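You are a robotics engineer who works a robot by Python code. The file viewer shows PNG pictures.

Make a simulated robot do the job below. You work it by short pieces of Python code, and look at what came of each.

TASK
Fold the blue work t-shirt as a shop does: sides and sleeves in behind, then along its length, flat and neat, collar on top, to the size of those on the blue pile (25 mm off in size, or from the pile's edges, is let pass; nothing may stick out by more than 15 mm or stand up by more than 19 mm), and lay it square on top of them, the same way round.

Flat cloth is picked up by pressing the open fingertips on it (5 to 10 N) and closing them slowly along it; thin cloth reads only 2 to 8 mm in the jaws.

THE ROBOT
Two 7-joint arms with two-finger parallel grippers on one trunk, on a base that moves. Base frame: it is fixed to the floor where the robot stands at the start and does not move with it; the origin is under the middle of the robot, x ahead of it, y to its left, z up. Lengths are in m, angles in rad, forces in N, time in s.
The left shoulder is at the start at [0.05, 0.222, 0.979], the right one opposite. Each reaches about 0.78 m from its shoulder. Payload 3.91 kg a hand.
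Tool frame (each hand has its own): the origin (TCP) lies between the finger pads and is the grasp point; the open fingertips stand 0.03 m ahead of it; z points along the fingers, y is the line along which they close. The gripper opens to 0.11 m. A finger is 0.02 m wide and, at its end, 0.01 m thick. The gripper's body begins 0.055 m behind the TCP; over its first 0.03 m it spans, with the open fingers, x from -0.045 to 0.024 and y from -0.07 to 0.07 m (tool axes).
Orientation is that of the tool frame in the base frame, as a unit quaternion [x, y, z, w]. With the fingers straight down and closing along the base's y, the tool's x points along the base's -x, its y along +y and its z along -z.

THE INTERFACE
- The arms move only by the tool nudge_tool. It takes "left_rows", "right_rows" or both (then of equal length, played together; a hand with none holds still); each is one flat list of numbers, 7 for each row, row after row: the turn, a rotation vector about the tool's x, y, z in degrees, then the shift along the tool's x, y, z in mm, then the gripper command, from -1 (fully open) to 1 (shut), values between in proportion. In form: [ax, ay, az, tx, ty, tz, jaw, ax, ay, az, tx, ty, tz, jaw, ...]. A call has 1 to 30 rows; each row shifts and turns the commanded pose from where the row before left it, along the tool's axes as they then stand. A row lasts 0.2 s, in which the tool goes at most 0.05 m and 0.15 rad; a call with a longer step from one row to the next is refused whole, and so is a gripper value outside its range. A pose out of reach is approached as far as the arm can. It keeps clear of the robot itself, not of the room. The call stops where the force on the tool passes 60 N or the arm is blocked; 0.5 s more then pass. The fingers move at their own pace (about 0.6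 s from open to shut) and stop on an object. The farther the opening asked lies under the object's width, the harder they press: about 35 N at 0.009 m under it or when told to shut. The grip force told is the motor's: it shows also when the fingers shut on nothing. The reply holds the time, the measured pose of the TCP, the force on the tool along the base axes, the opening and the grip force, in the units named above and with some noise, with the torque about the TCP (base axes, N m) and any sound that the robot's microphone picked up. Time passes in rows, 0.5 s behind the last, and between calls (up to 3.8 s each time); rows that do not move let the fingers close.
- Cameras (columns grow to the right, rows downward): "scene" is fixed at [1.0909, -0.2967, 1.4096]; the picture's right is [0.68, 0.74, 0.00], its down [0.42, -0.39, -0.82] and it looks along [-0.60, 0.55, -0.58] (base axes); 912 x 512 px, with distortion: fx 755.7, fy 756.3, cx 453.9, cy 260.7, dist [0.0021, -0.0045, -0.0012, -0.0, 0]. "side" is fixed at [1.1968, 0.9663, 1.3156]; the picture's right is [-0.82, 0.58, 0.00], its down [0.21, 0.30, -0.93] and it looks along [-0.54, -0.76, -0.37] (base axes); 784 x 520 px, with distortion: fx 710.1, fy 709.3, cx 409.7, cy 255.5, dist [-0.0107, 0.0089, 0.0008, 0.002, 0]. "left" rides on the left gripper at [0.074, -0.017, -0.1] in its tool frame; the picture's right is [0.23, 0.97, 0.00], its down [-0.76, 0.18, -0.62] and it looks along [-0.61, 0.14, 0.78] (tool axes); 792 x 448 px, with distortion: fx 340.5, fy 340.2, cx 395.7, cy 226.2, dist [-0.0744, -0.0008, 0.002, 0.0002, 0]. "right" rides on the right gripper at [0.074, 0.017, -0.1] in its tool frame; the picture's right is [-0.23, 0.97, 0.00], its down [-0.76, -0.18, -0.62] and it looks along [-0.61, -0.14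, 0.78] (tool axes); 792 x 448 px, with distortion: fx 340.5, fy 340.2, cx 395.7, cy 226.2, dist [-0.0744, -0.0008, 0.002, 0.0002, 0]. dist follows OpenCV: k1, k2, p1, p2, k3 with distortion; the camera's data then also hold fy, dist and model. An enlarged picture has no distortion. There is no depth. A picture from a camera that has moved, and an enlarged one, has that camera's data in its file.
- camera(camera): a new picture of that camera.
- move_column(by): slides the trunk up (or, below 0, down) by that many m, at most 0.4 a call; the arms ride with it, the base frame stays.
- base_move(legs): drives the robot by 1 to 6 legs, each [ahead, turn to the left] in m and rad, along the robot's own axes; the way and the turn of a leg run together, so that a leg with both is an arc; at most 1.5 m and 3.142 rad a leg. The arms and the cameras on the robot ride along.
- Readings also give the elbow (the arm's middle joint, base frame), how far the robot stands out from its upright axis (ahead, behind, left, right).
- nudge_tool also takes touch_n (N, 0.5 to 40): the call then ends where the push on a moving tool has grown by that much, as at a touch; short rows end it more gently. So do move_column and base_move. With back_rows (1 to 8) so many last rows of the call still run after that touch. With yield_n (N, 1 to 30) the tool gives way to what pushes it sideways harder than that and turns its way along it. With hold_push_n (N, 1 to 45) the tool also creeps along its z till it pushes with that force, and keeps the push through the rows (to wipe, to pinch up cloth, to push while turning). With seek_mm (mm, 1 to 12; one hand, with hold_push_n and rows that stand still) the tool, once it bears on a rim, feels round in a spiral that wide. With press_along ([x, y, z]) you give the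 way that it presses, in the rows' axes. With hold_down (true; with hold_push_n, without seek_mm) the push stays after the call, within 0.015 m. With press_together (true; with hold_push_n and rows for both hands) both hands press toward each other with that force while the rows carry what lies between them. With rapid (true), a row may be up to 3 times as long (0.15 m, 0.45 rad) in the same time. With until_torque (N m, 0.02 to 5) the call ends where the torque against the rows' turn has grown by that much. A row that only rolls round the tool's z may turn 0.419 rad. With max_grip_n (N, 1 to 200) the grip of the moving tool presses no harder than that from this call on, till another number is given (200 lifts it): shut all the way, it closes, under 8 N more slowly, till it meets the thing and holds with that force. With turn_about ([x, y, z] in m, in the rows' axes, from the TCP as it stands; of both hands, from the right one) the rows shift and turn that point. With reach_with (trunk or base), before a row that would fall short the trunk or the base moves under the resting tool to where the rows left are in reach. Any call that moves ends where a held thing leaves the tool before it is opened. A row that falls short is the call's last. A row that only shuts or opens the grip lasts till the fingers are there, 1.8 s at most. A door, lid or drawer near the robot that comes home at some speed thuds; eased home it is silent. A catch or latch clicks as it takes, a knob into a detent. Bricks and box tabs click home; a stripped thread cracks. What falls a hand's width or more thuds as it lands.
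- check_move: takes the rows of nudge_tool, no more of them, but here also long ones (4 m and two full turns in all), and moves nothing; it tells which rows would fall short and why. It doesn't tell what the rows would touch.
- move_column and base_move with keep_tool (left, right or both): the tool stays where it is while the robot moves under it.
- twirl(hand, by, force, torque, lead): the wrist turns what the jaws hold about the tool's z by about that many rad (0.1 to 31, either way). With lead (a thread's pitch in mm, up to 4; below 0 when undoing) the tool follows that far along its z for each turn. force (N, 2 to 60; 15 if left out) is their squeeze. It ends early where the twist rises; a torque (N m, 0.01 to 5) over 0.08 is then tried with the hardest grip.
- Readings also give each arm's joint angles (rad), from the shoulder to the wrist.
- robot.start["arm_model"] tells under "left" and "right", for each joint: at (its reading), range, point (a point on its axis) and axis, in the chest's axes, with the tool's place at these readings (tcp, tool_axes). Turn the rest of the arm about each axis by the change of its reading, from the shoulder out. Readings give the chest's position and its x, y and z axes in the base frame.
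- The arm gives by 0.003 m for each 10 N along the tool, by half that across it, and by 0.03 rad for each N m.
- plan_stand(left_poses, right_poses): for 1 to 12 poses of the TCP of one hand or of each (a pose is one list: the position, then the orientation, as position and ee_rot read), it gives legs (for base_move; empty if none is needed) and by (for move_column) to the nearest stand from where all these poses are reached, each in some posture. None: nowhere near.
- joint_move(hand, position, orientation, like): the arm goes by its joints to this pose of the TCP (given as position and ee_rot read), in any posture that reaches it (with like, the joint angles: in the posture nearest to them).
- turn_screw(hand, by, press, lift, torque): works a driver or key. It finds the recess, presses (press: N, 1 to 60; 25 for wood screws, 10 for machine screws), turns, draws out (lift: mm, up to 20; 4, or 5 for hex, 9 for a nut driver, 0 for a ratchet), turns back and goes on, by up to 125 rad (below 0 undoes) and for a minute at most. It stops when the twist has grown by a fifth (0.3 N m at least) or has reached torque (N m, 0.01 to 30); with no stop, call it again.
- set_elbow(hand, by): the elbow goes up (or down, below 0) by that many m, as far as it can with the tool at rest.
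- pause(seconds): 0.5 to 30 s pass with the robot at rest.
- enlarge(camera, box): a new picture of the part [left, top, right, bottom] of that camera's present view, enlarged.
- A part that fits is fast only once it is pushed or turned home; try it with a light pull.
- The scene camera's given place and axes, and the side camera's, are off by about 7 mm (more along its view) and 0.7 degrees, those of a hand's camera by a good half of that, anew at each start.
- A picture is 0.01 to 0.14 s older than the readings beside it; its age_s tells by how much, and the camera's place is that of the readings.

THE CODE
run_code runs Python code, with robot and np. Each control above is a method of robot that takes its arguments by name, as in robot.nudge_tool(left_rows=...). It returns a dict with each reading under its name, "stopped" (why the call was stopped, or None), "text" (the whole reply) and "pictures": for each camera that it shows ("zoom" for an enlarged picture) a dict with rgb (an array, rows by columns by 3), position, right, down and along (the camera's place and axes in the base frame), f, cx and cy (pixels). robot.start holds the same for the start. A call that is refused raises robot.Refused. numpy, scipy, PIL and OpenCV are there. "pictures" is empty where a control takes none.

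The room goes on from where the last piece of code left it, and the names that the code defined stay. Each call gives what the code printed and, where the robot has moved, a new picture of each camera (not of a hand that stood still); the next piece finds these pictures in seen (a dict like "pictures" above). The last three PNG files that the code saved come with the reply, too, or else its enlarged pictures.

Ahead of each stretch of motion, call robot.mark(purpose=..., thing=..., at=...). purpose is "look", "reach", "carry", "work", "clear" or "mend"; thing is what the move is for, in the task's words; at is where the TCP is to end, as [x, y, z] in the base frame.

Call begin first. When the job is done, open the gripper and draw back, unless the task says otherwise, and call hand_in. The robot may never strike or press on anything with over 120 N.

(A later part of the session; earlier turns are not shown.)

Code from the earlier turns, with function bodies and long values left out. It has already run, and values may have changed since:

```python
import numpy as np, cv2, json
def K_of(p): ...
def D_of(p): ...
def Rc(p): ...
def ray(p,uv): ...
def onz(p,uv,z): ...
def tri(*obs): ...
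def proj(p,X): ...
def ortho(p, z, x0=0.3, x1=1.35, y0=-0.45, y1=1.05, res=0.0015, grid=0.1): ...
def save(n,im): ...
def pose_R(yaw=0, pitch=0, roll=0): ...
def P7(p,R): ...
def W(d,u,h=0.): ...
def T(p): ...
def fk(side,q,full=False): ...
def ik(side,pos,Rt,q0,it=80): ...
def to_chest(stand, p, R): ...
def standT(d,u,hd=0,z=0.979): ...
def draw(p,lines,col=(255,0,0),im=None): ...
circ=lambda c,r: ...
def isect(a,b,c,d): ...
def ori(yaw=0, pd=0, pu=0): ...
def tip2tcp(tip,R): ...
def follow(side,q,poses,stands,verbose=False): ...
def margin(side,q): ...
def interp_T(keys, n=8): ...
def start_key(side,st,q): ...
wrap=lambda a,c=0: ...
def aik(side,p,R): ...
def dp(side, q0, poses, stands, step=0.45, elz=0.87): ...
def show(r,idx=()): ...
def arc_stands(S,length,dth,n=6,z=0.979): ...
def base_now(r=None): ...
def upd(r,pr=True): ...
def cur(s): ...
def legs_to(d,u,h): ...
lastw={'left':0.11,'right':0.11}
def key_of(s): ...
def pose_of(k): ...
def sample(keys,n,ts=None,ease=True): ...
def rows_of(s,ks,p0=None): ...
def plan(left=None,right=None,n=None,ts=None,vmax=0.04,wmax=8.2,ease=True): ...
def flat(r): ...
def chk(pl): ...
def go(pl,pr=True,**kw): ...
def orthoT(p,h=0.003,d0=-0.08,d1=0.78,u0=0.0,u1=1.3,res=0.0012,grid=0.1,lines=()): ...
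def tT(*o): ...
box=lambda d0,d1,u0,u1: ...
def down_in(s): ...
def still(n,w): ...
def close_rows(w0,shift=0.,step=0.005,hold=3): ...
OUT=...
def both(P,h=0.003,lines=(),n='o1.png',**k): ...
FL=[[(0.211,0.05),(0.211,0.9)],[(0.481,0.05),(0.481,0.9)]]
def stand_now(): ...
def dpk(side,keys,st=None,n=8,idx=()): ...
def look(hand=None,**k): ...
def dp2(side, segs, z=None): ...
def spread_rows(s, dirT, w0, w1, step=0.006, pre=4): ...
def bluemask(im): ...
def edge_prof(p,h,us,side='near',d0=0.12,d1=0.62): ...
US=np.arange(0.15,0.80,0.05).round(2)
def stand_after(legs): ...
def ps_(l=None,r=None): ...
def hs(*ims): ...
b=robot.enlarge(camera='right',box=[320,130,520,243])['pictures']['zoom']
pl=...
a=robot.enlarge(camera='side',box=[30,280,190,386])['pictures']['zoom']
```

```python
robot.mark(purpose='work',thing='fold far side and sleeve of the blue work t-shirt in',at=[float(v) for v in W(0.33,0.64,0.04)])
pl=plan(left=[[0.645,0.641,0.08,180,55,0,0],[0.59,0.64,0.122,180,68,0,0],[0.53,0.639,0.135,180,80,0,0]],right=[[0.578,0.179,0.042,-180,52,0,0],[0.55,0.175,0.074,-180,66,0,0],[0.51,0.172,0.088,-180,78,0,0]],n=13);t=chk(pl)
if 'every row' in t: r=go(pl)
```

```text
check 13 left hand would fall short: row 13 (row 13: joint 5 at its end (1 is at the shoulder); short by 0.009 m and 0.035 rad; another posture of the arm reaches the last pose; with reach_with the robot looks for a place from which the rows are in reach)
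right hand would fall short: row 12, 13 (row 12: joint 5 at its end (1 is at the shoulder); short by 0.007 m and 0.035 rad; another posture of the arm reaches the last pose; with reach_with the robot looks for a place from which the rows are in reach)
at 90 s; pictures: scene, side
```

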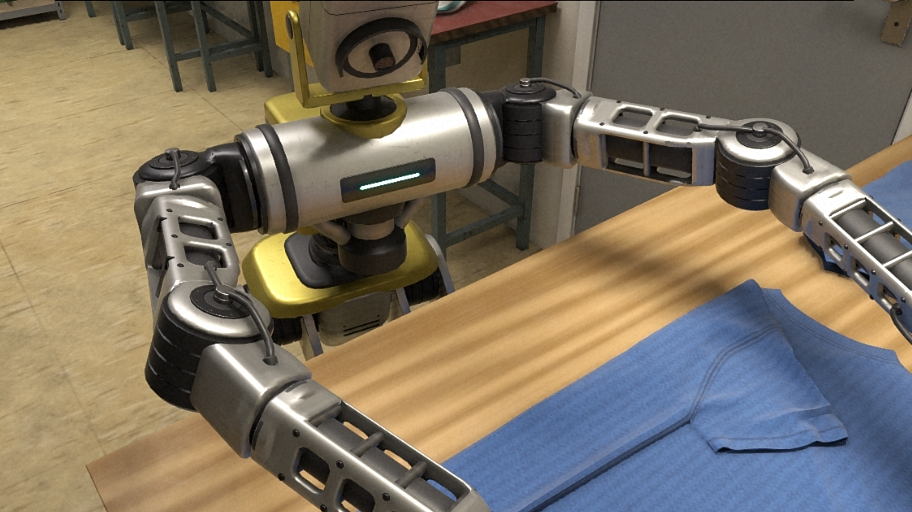

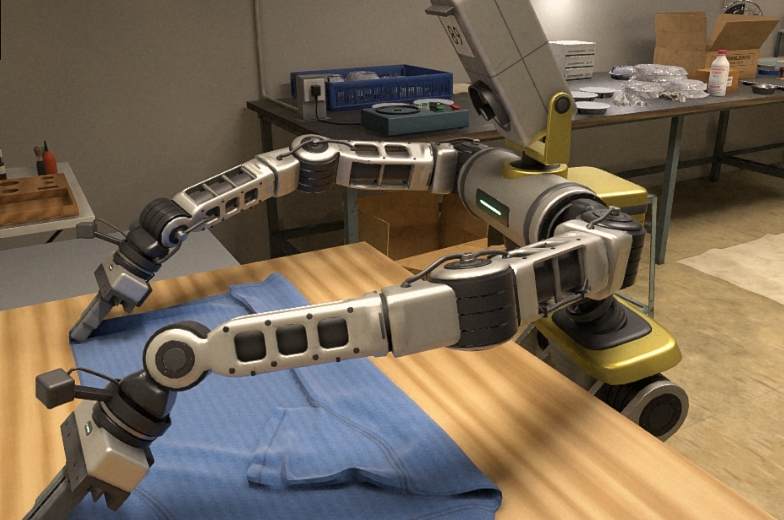

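```python
for pa,pe in((72,62),(66,58),(62,52)):
    pl=plan(left=[[0.645,0.641,0.08,180,53,0,0],[0.59,0.64,0.122,180,(53+pa)/2,0,0],[0.53,0.639,0.135,180,pa,0,0],[0.45,0.639,0.09,180,pe,0,0],[0.39,0.639,0.045,180,pe-5,0,0],[0.36,0.639,0.025,180,pe-10,0,0]],right=[[0.578,0.179,0.042,-180,50,0,0],[0.55,0.175,0.074,-180,(50+pa)/2,0,0],[0.51,0.172,0.088,-180,pa,0,0],[0.46,0.172,0.06,-180,pe,0,0],[0.425,0.172,0.035,-180,pe-3,0,0],[0.405,0.172,0.022,-180,pe-6,0,0]],n=24,ease=False);print(pa,pe);t=chk(pl)
```

```text
72 62
check 24 every row is in reach
66 58
check 24 every row is in reach
62 52
check 24 every row is in reach
at 90 s; pictures: scene, side
```

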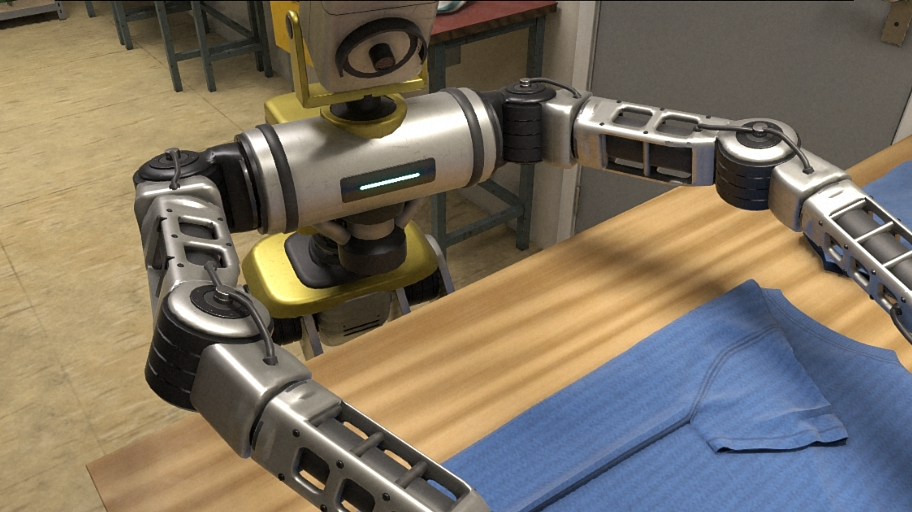

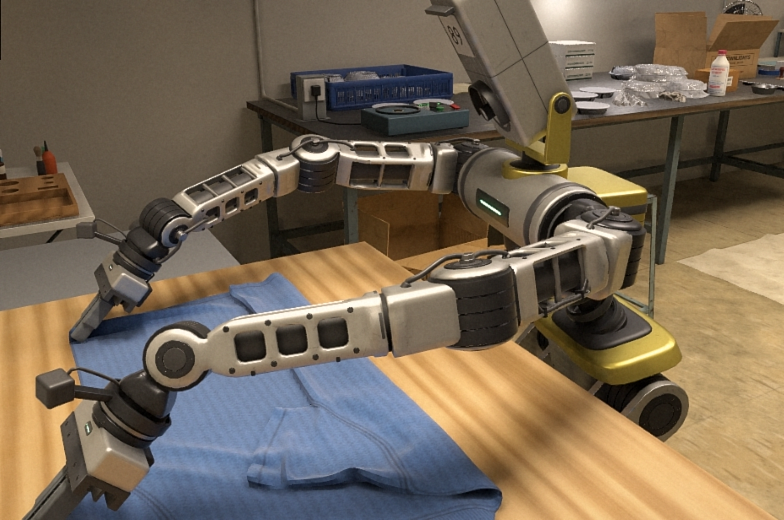

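```python
pl=plan(left=[[0.645,0.641,0.08,180,53,0,0],[0.59,0.64,0.122,180,62,0,0],[0.53,0.639,0.135,180,72,0,0]],right=[[0.578,0.179,0.042,-180,50,0,0],[0.55,0.175,0.074,-180,61,0,0],[0.51,0.172,0.088,-180,72,0,0]],n=13);r=go(pl)
a=robot.enlarge(camera='side',box=[30,220,420,520])['pictures']['zoom'];save('a.png',a['rgb'])
```

```text
t 92.6 stopped None base [ -0.138   0.416 -10.411] chest z 0.9781
  left tip [0.5305 0.6388 0.1342] w 0.0031 g 11.3 F [-3.3, 0.0, 2.3] q [1.936, 1.141, -1.93, 1.93, -2.679, 0.953, 1.438]
  right tip [0.5109 0.1735 0.0818] w 0.0043 g 34.9 F [0.0, -0.9, -0.9] q [1.827, 0.597, -2.007, 1.635, -2.768, 0.731, 1.651]
at 93 s; pictures: scene, right, left, side, a.png
```

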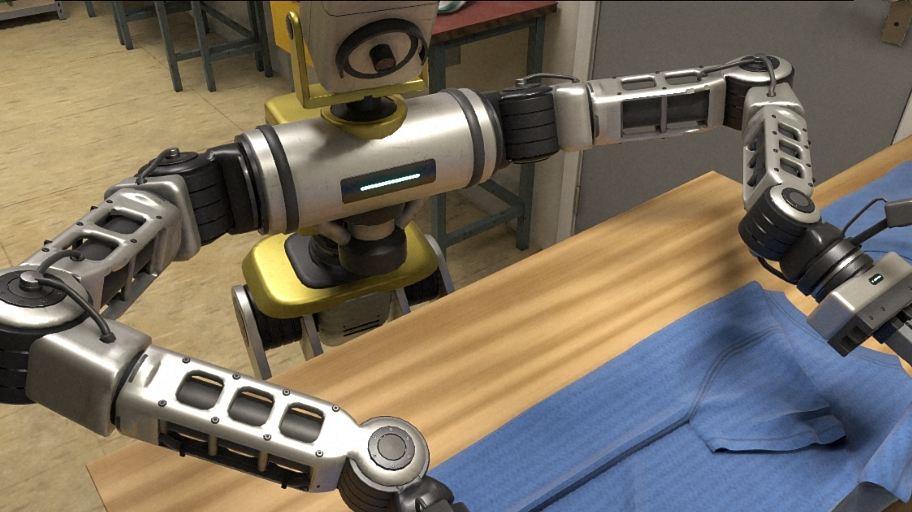

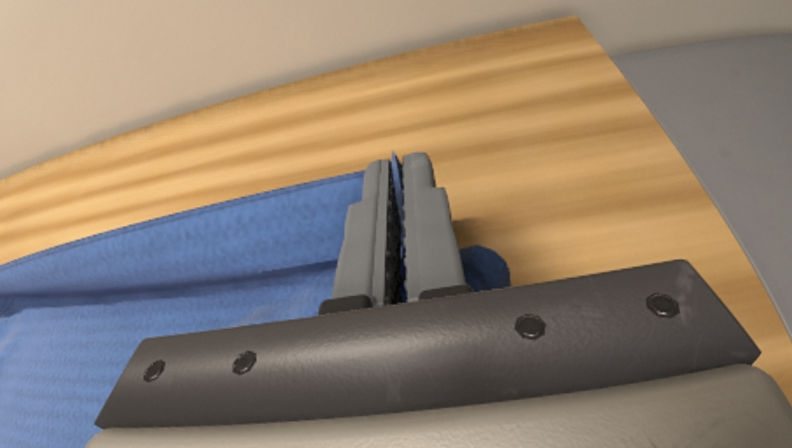

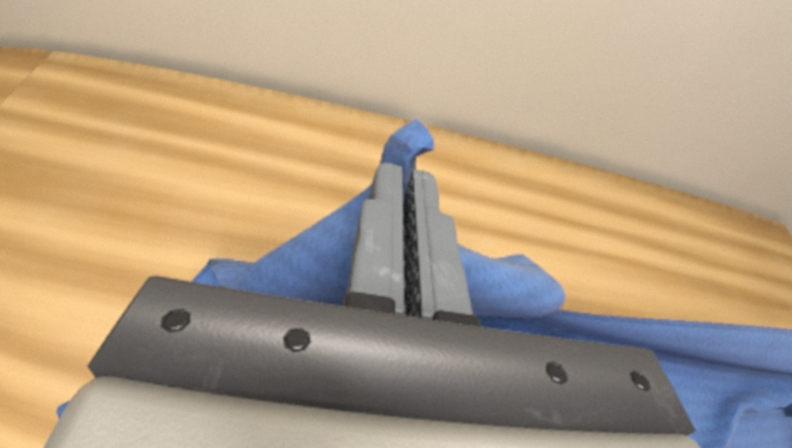

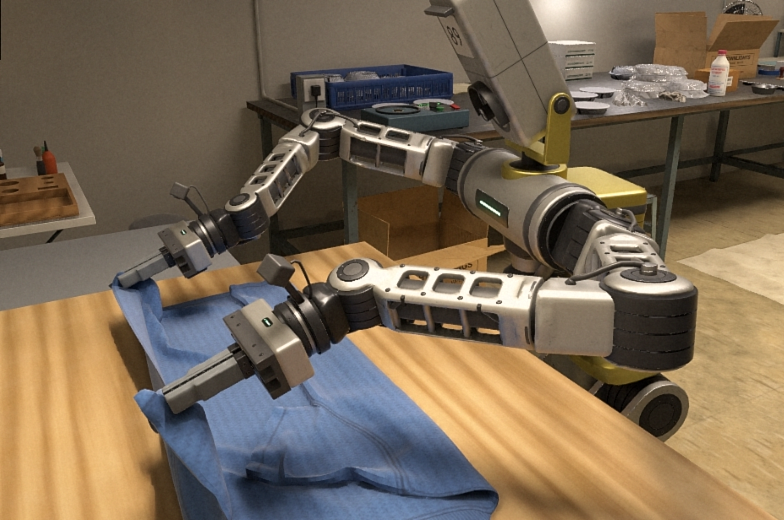

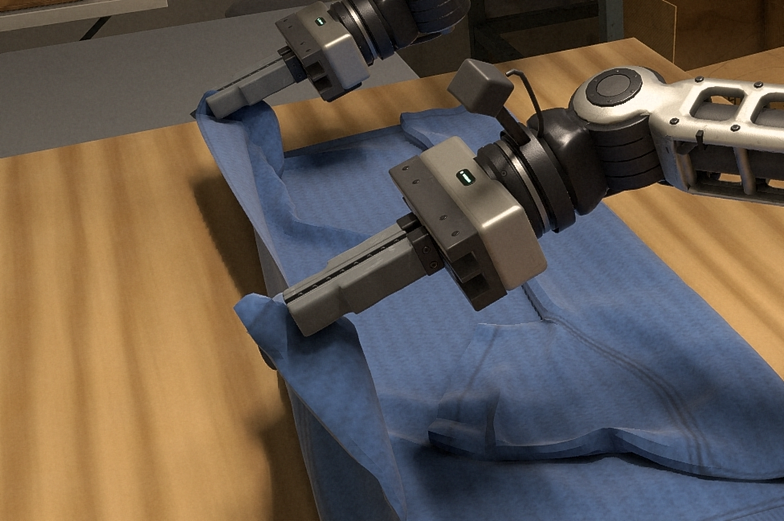

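```python
P15=dict(seen)
print('hem contact',T(onz(a,(285,168),0.805)),'outer',[T(onz(a,uv,0.807)).round(3) for uv in[(262,265),(272,310),(290,410),(305,470),(318,515)]])
both(P15,h=0.005,lines=[OUT]+FL,d0=0.15,d1=0.7,n='o2.png')
b=robot.enlarge(camera='side',box=[90,255,250,361])['pictures']['zoom'];save('b.png',b['rgb'])
c=robot.enlarge(camera='scene',box=[700,380,912,512])['pictures']['zoom'];save('c.png',c['rgb'])
```

```text
hem contact [0.45067942 0.17681018 0.004     ] outer [array([0.504, 0.349, 0.006]), array([0.511, 0.42 , 0.006]), array([0.525, 0.548, 0.006]), array([0.53 , 0.612, 0.006]), array([0.532, 0.656, 0.006])]
at 97 s; pictures: o2.png, b.png, c.png
```

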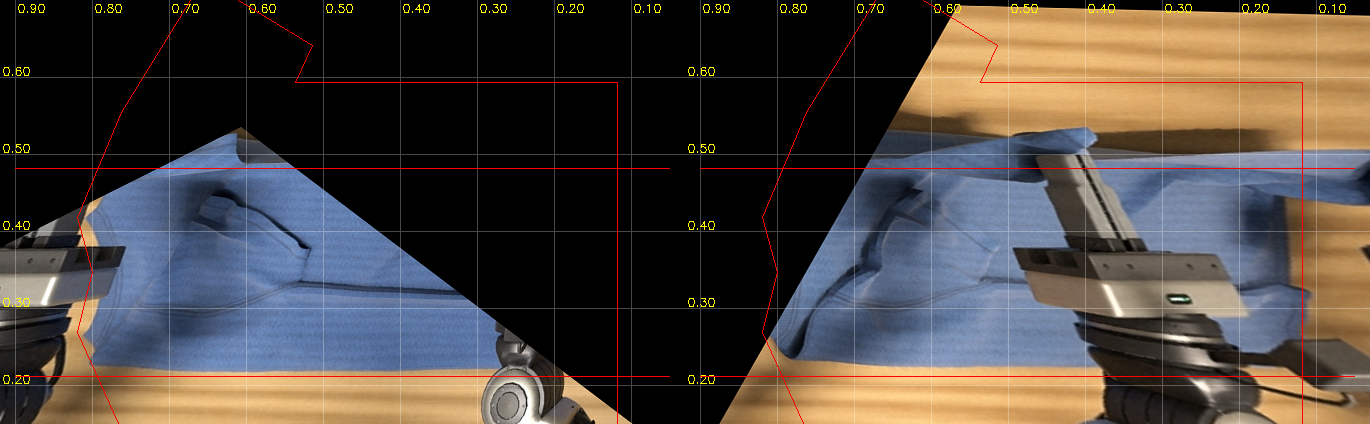

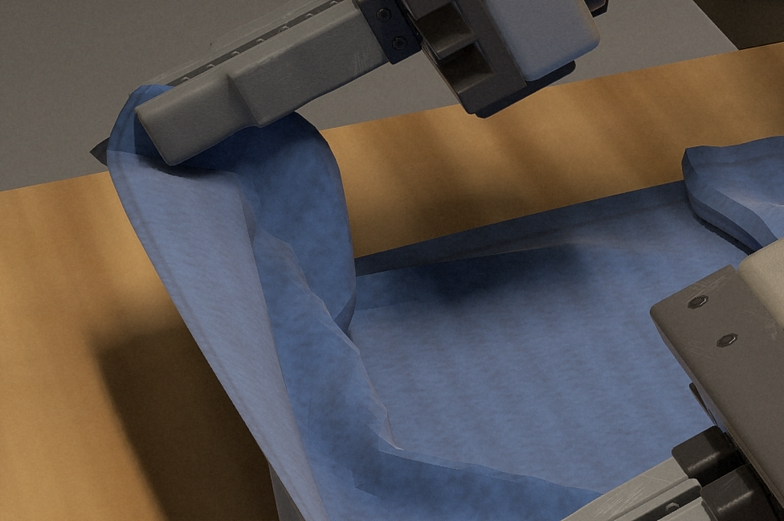

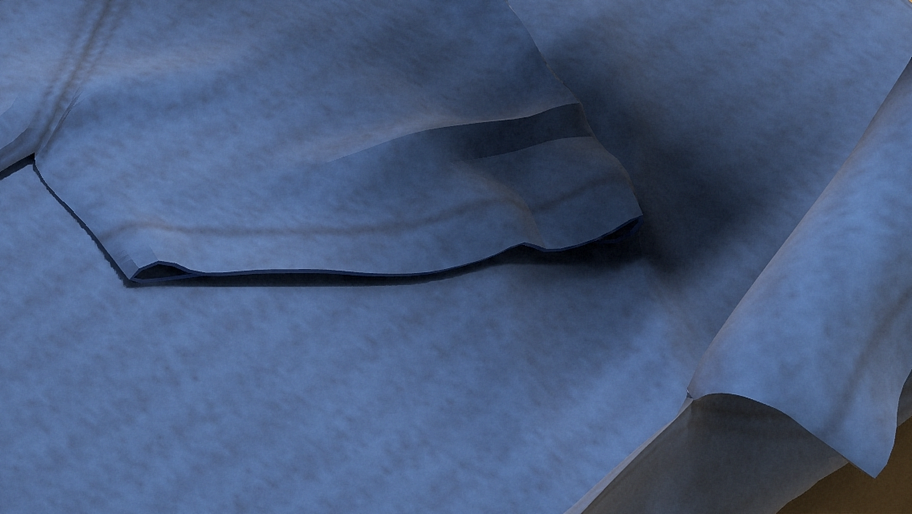

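```python
def kR(d,u,h,al,p,w=0,y0=-180): return [d,u,h,y0+al,p*np.cos(np.radians(al)),p*np.sin(np.radians(al)),w]
pl=plan(left=[[0.505,0.639,0.122,180,70,0,0],[0.475,0.639,0.105,180,67,0,0]],right=[kR(0.505,0.176,0.072,35,72),kR(0.48,0.178,0.058,65,70)],n=13);t=chk(pl)
if 'every row' in t: r=go(pl)
a=robot.enlarge(camera='side',box=[60,230,420,520])['pictures']['zoom'];save('a.png',a['rgb'])
```

```text
check 13 every row is in reach
t 103.7 stopped None base [ -0.138   0.416 -10.411] chest z 0.9792
  left tip [0.4755 0.6397 0.1053] w 0.0034 g 10.7 F [-2.9, -0.6, 2.2] q [1.929, 1.257, -1.929, 2.135, -2.637, 1.051, 1.419]
  right tip [0.4808 0.1783 0.0589] w 0.004 g 35.5 F [-1.4, 4.5, 2.4] q [1.766, 0.445, -2.396, 0.763, -2.684, -1.127, 1.346]
at 104 s; pictures: scene, right, left, side, a.png
```

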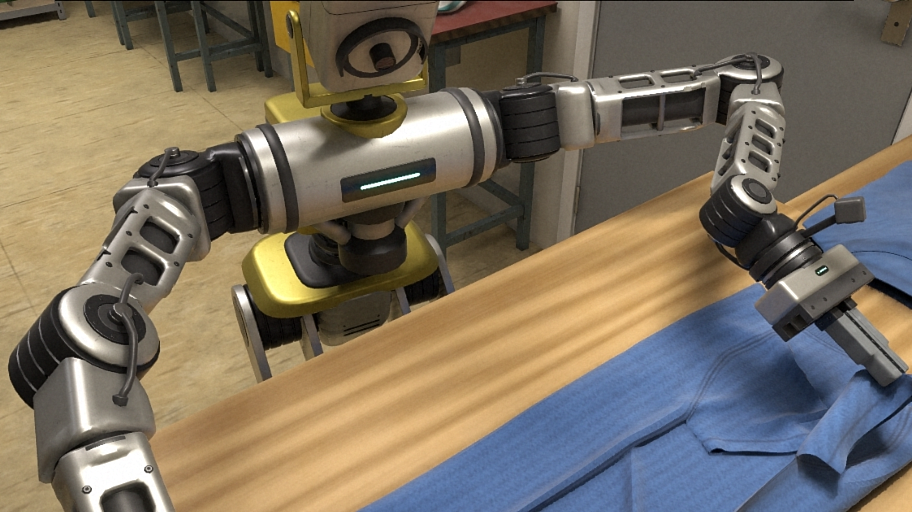

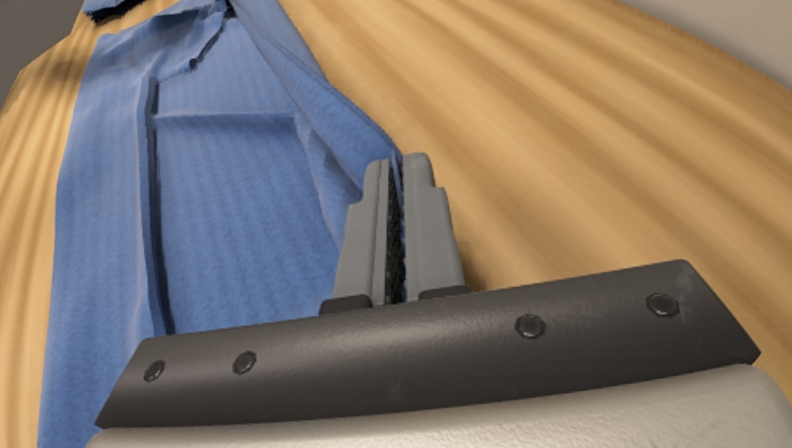

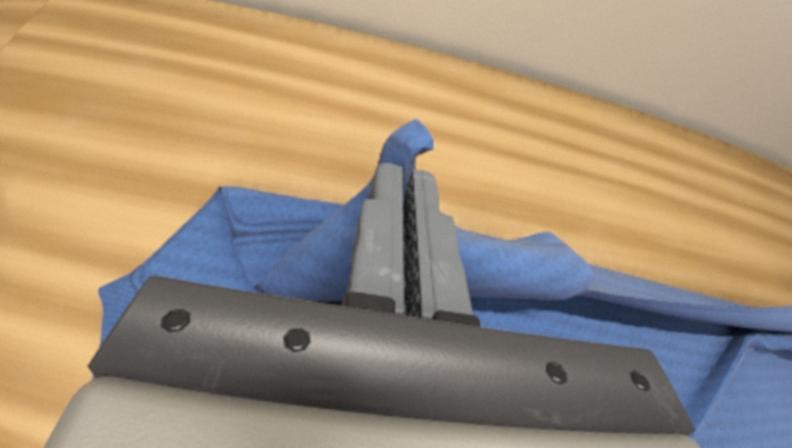

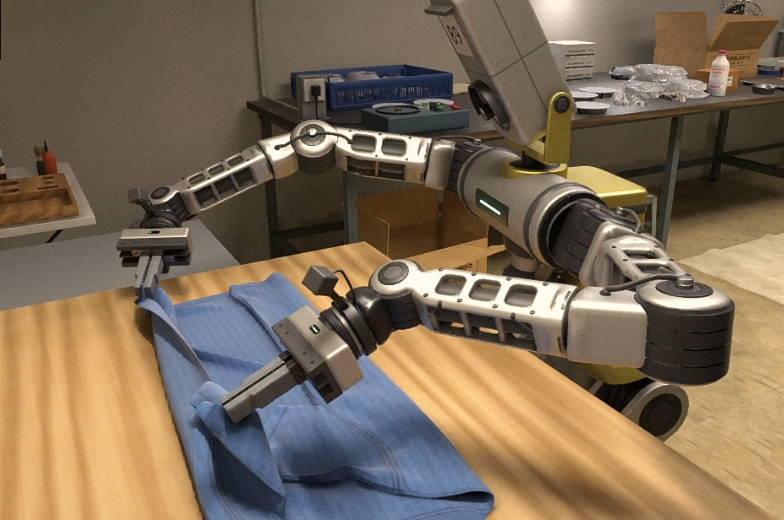

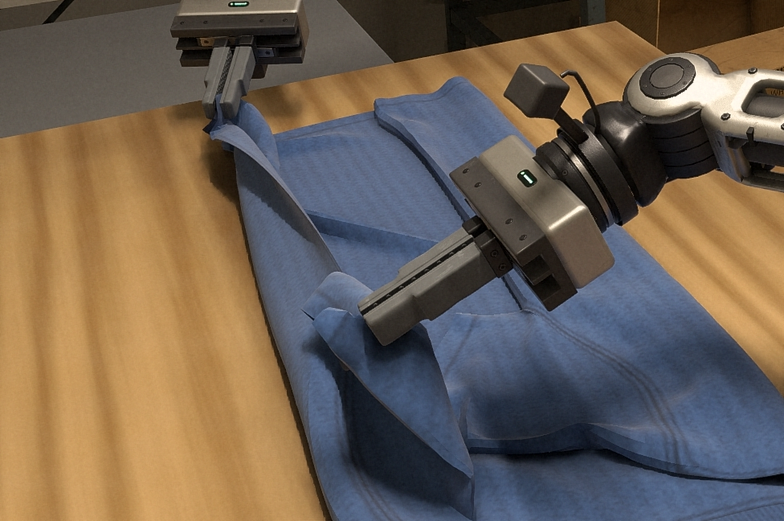

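```python
P16=dict(seen)
both(P16,h=0.008,lines=[OUT]+FL,d0=0.15,d1=0.6,n='o2.png')
print(edge_prof(P16['side'],0.012,US,'far'),edge_prof(P16['scene'],0.012,US,'far'))
save('o1.png',orthoT(P16['left'],0.008,d0=0.38,d1=0.6,u0=0.3,u1=0.88,res=0.0006,grid=0.02,lines=FL))
b=robot.enlarge(camera='side',box=[110,260,270,366])['pictures']['zoom'];save('b.png',b['rgb'])
```

```text
[None, None, None, None, None, 0.493, None, 0.253, 0.503, 0.507, 0.511, None, None] [None, None, None, None, None, None, None, None, None, None, 0.505, None, None]
at 108 s; pictures: o2.png, o1.png, b.png
```

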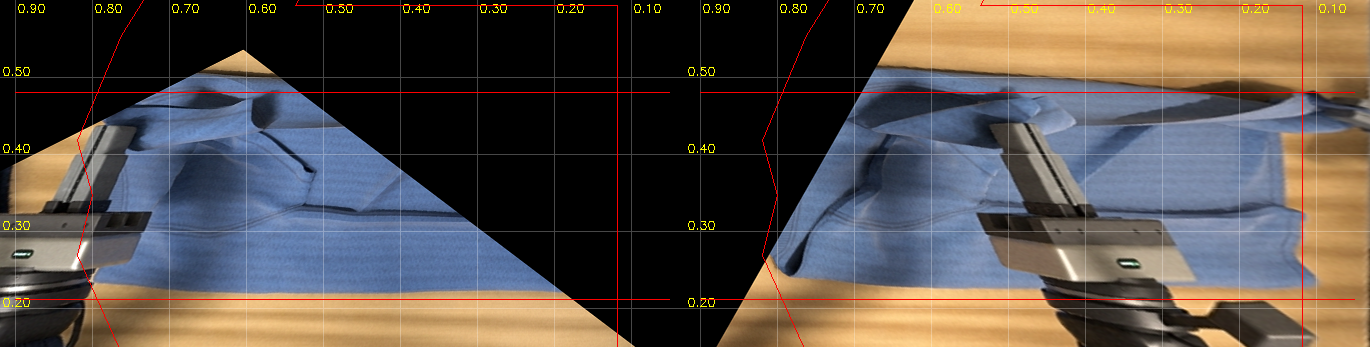

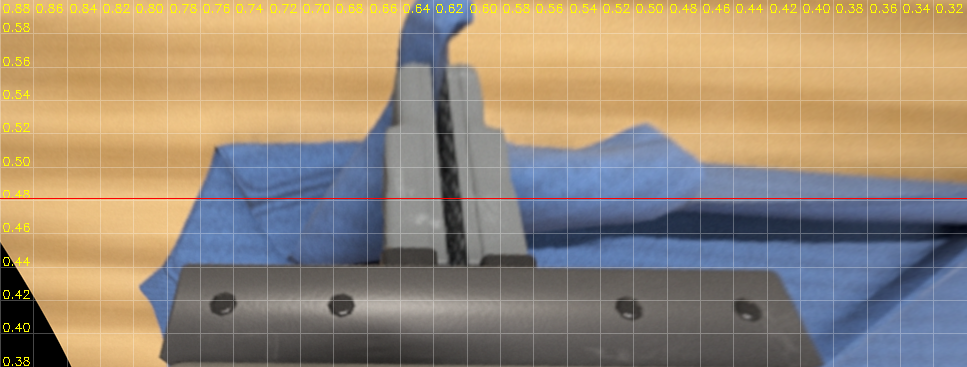

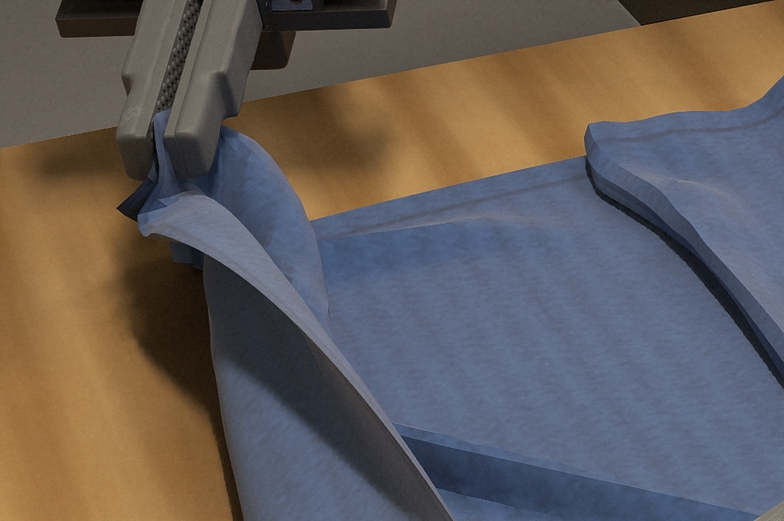

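```python
pl=plan(left=[[0.445,0.639,0.083,180,65,0,0],[0.412,0.639,0.058,180,62,0,0]],right=[kR(0.474,0.175,0.043,67,66),kR(0.464,0.172,0.03,68,62)],n=9);t=chk(pl)
if 'every row' in t: r=go(pl)
P17=look(['left'])
print(edge_prof(P17['side'],0.012,US,'far',d0=0.4),edge_prof(P17['scene'],0.012,US,'far',d0=0.4))
a=robot.enlarge(camera='side',box=[90,250,420,520])['pictures']['zoom'];save('a.png',a['rgb'])
save('o1.png',orthoT(P17['left'],0.008,d0=0.34,d1=0.56,u0=0.3,u1=0.88,res=0.0006,grid=0.02,lines=FL))
```

```text
check 9 every row is in reach
t 113.6 stopped None base [ -0.138   0.416 -10.411] chest z 0.9792
  left tip [0.4109 0.6381 0.0577] w 0.0034 g 10.9 F [-2.7, 0.1, 2.7] q [1.854, 1.365, -1.944, 2.353, -2.681, 1.159, 1.471]
  right tip [0.4635 0.1723 0.0292] w 0.004 g 35.1 F [-2.1, 3.3, 2.2] q [1.796, 0.435, -2.478, 0.796, -2.765, -1.138, 1.363]
[None, None, 0.464, 0.47, 0.476, None, 0.482, 0.484, None, None, 0.494, None, None] [None, None, None, None, None, None, None, None, 0.479, None, None, None, None]
at 114 s; pictures: scene, right, left, side, a.png, o1.png
```

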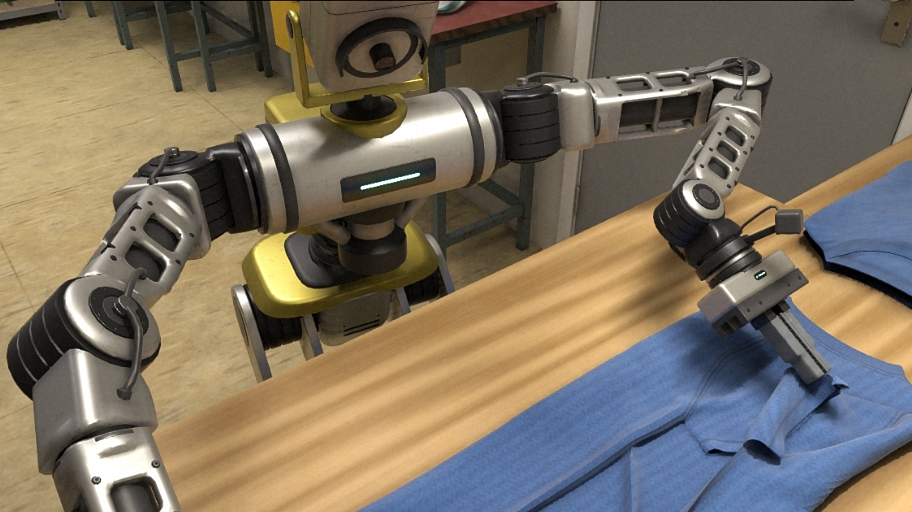

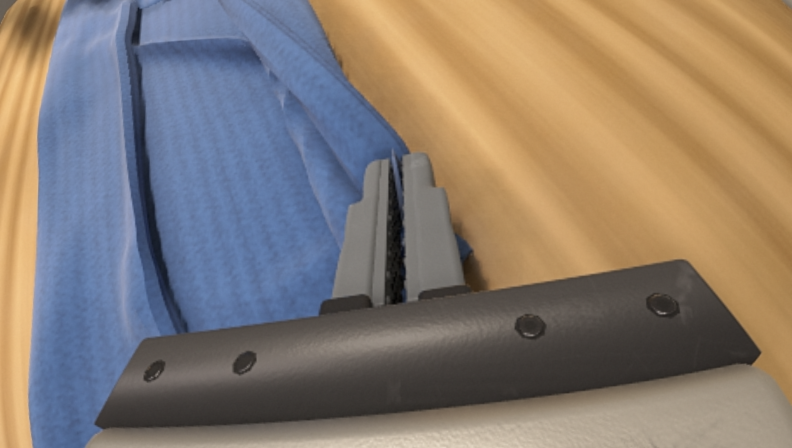

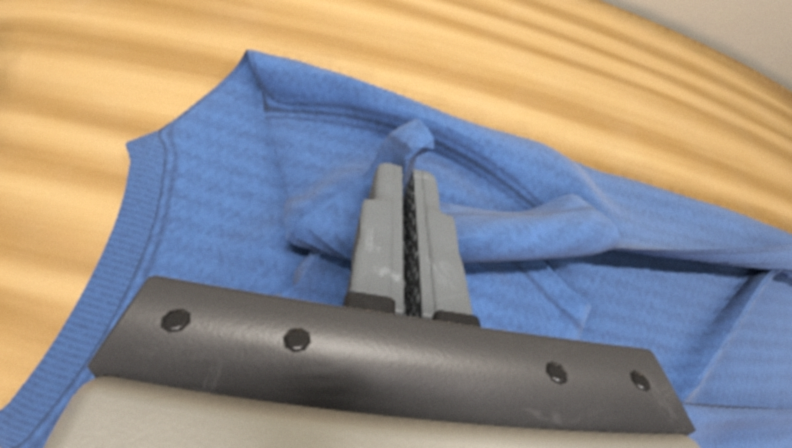

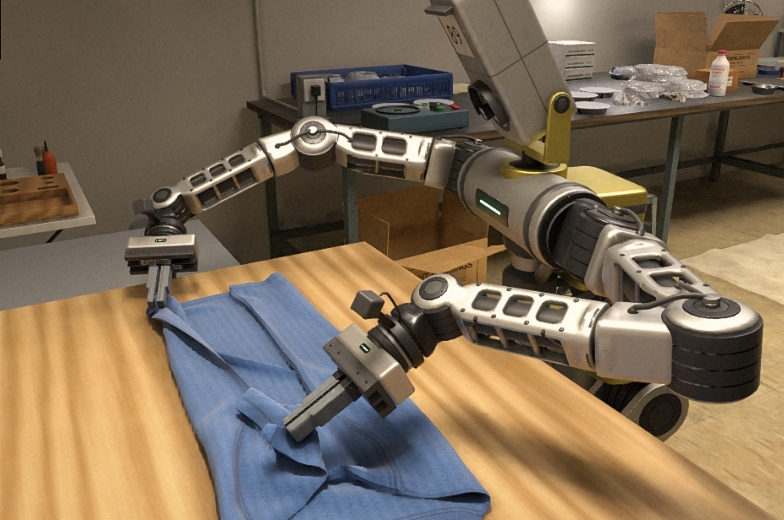

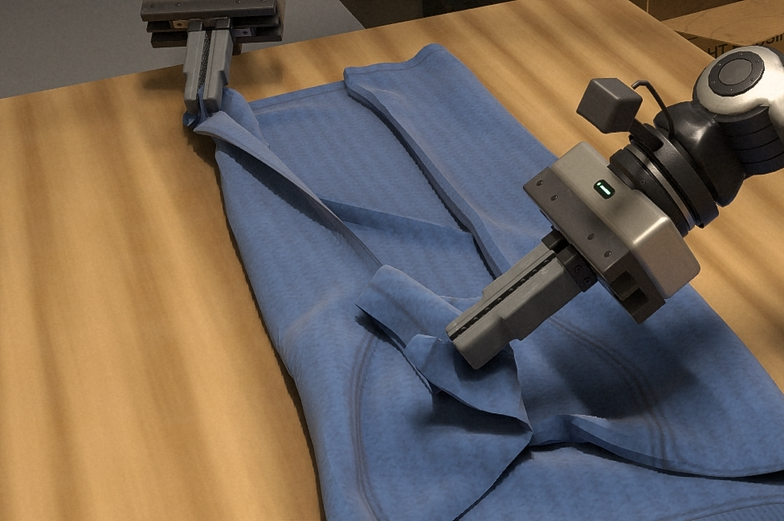

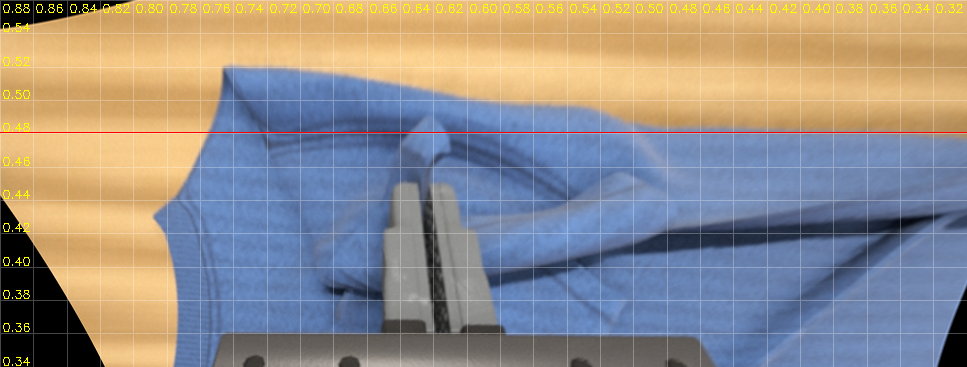

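```python
P17['right']=robot.camera(camera='right')['pictures']['right']
b=robot.enlarge(camera='side',box=[125,275,255,361])['pictures']['zoom'];save('b.png',b['rgb'])
c=robot.enlarge(camera='right',box=[100,20,520,260])['pictures']['zoom'];save('c.png',c['rgb'])
save('o1.png',hs(orthoT(P17['right'],0.006,d0=0.15,d1=0.58,u0=0.08,u1=0.62,res=0.0008,grid=0.05,lines=FL),orthoT(P17['side'],0.006,d0=0.15,d1=0.58,u0=0.08,u1=0.62,res=0.0008,grid=0.05,lines=FL)))
```

```text
at 114 s; pictures: b.png, c.png, o1.png
```

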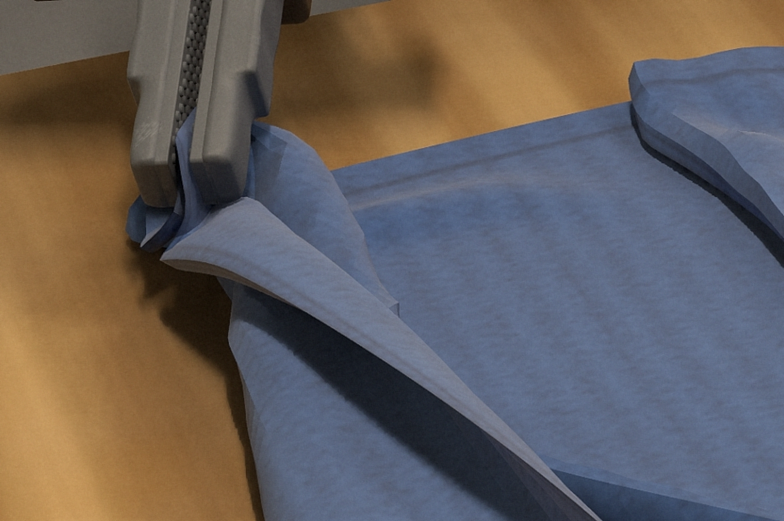

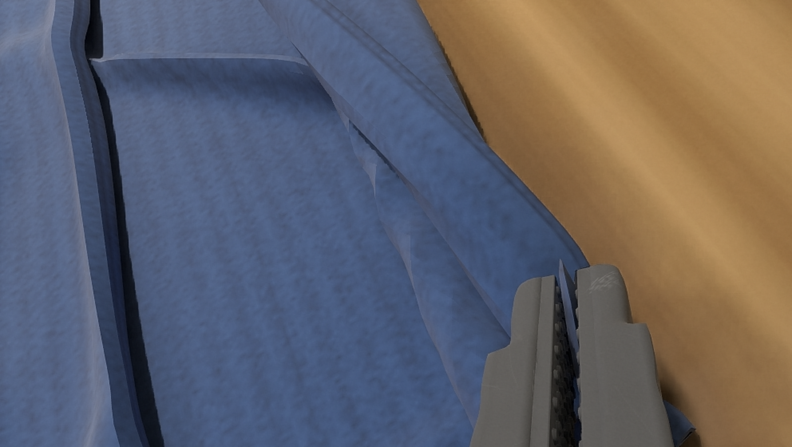

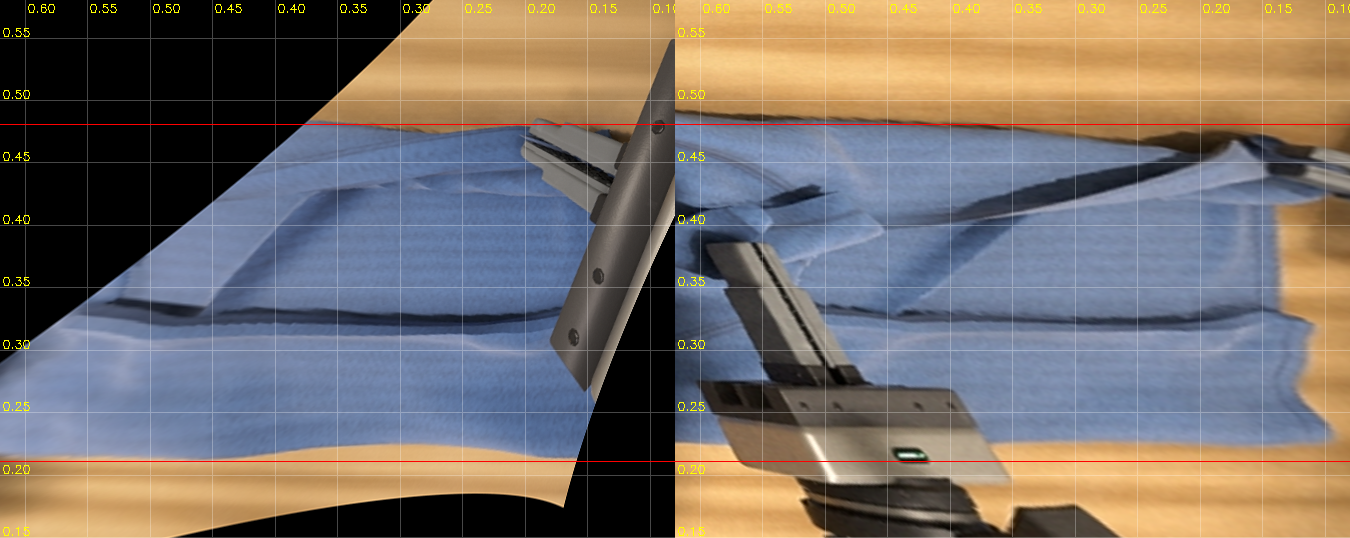

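```python
robot.mark(purpose='mend',thing='let go of the rolled far hem corner of the blue work t-shirt',at=[float(v) for v in W(0.44,0.13,0.11)])
pl=plan(right=[kR(0.467,0.172,0.032,68,62,0.015),kR(0.468,0.17,0.036,68,61,0.032),kR(0.46,0.15,0.065,66,54,0.035),kR(0.45,0.14,0.095,62,42,0.035)],n=11,ease=False);t=chk(pl)
if 'every row' in t: r=go(pl)
b=robot.enlarge(camera='side',box=[110,265,330,411])['pictures']['zoom'];save('b.png',b['rgb'])
```

```text
check 11 right hand would fall short: row 9, 10, 11 (row 9: joint 3, 5 at its end (1 is at the shoulder); short by 0.011 m and 0.052 rad; another posture of the arm reaches the last pose; with reach_with the robot looks for a place from which the rows are in reach)
at 114 s; pictures: scene, side, b.png
```

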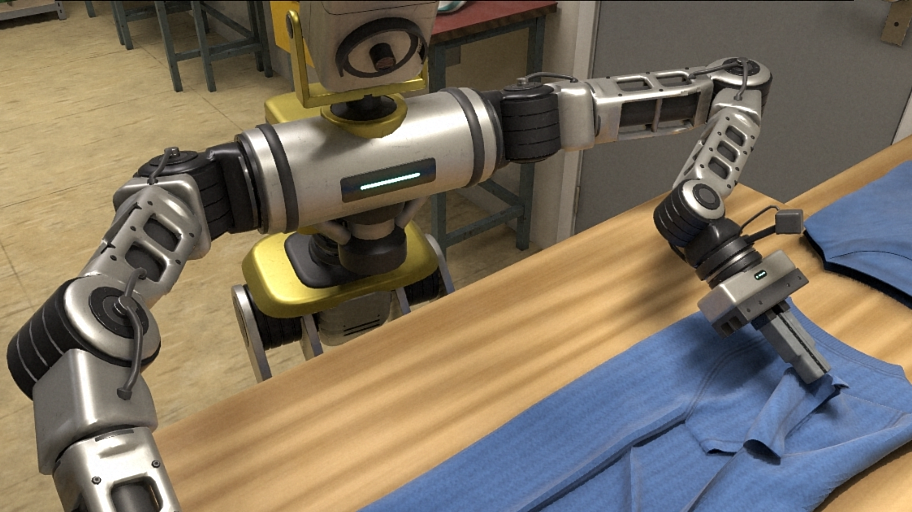

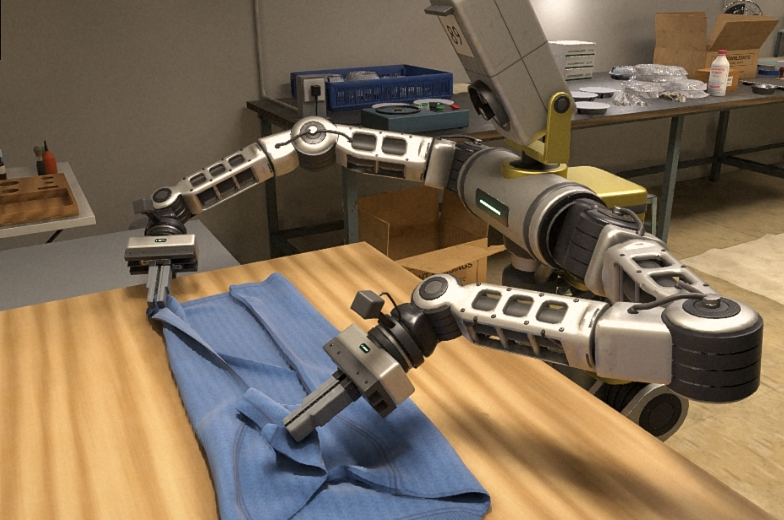

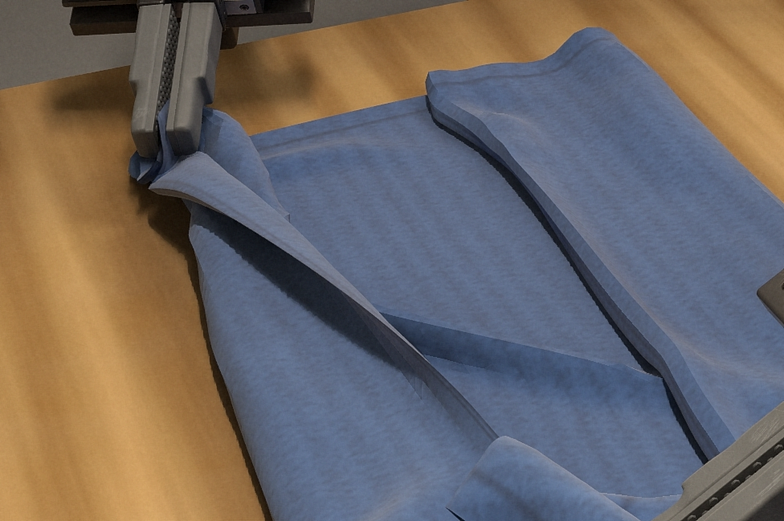

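```python
cands=[[kR(0.467,0.172,0.032,68,62,0.015),kR(0.468,0.17,0.038,67,63,0.032),kR(0.468,0.16,0.065,58,68,0.035),kR(0.475,0.15,0.09,30,68,0.035),kR(0.48,0.15,0.095,8,52,0.035),kR(0.485,0.15,0.09,0,35,0.035)]]
for c_ in cands:
    pl=plan(right=c_,ease=False);t=chk(pl)
if 'every row' in t: r=go(pl)
b=robot.enlarge(camera='side',box=[110,265,330,411])['pictures']['zoom'];save('b.png',b['rgb'])
```

```text
check 25 every row is in reach
t 119.4 stopped None base [ -0.138   0.416 -10.411] chest z 0.9777
  left tip [0.4113 0.6385 0.0581] w 0.0034 g 11.1 F [-2.0, -0.1, 1.4] q [1.92, 1.36, -2.009, 2.353, -2.674, 1.155, 1.48]
  right tip [0.4842 0.1491 0.09  ] w 0.0341 g 0.1 F [-3.0, -0.4, -0.9] q [2.084, 0.442, -2.138, 1.278, -1.372, 0.89, 0.62]
at 119 s; pictures: scene, right, side, b.png
```

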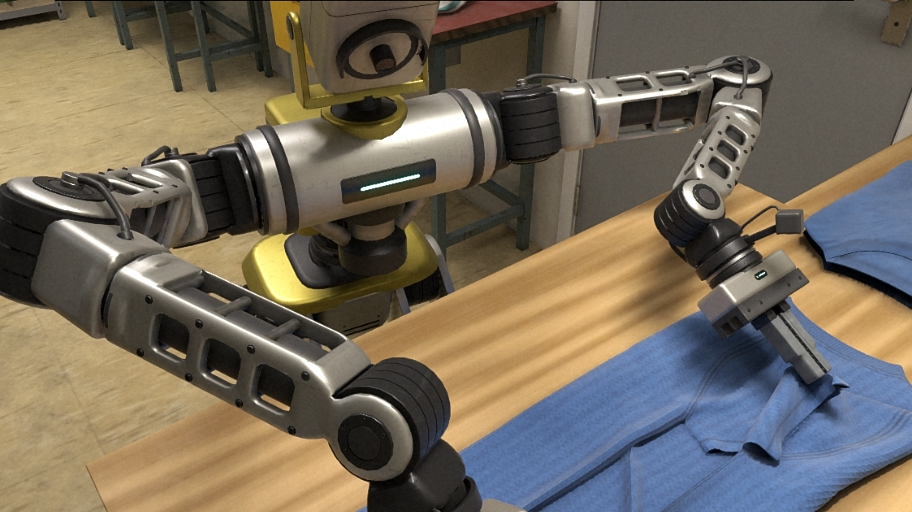

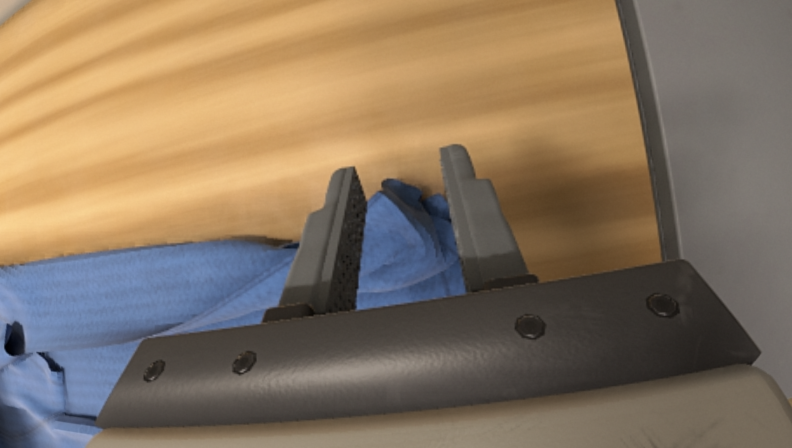

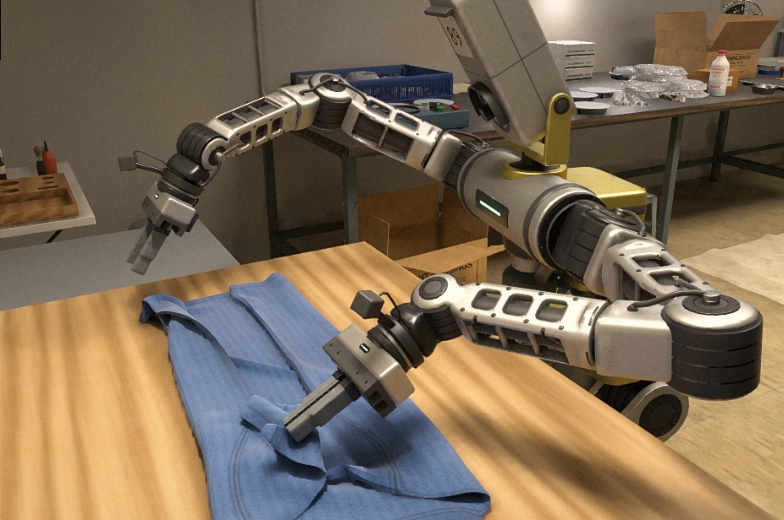

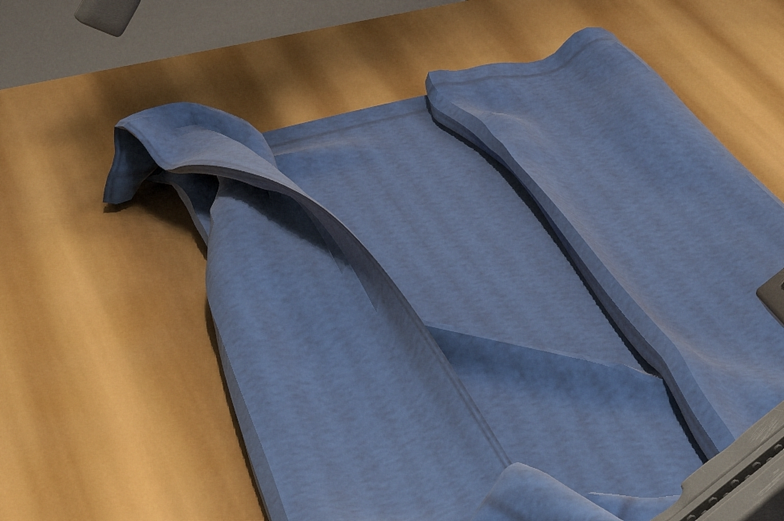

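```python
robot.mark(purpose='work',thing='fold far side and sleeve of the blue work t-shirt in',at=[float(v) for v in W(0.345,0.62,0.05)])
pl=plan(left=[[0.388,0.63,0.045,180,57,0,0],[0.365,0.621,0.034,180,51,0,0]],n=7);t=chk(pl)
if 'every row' in t: r=go(pl)
P18=look(['left','right'])
print(edge_prof(P18['side'],0.012,US,'far',d0=0.4),edge_prof(P18['scene'],0.012,US,'far',d0=0.4))
a=robot.enlarge(camera='side',box=[110,270,440,520])['pictures']['zoom'];save('a.png',a['rgb'])
save('o1.png',orthoT(P18['left'],0.008,d0=0.28,d1=0.56,u0=0.3,u1=0.88,res=0.0006,grid=0.02,lines=FL))
both(P18,h=0.008,lines=[OUT]+FL,d0=0.15,d1=0.6,n='o2.png')
```

```text
check 7 every row is in reach
t 121.3 stopped None base [ -0.138   0.416 -10.411] chest z 0.9777
  left tip [0.3651 0.6212 0.034 ] w 0.0031 g 11.1 F [-0.9, 0.5, 1.4] q [1.929, 1.33, -1.974, 2.443, -2.452, 1.288, 1.466]
  right tip [0.4844 0.1491 0.0901] w 0.0341 g 0.1 F [-2.9, -0.3, -1.0] q [2.086, 0.442, -2.14, 1.279, -1.375, 0.887, 0.623]
[None, None, None, 0.468, 0.473, 0.478, 0.483, 0.483, None, 0.482, 0.486, None, None] [None, None, None, None, None, None, None, None, 0.475, 0.477, 0.481, None, None]
at 122 s; pictures: scene, left, side, a.png, o1.png, o2.png
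```

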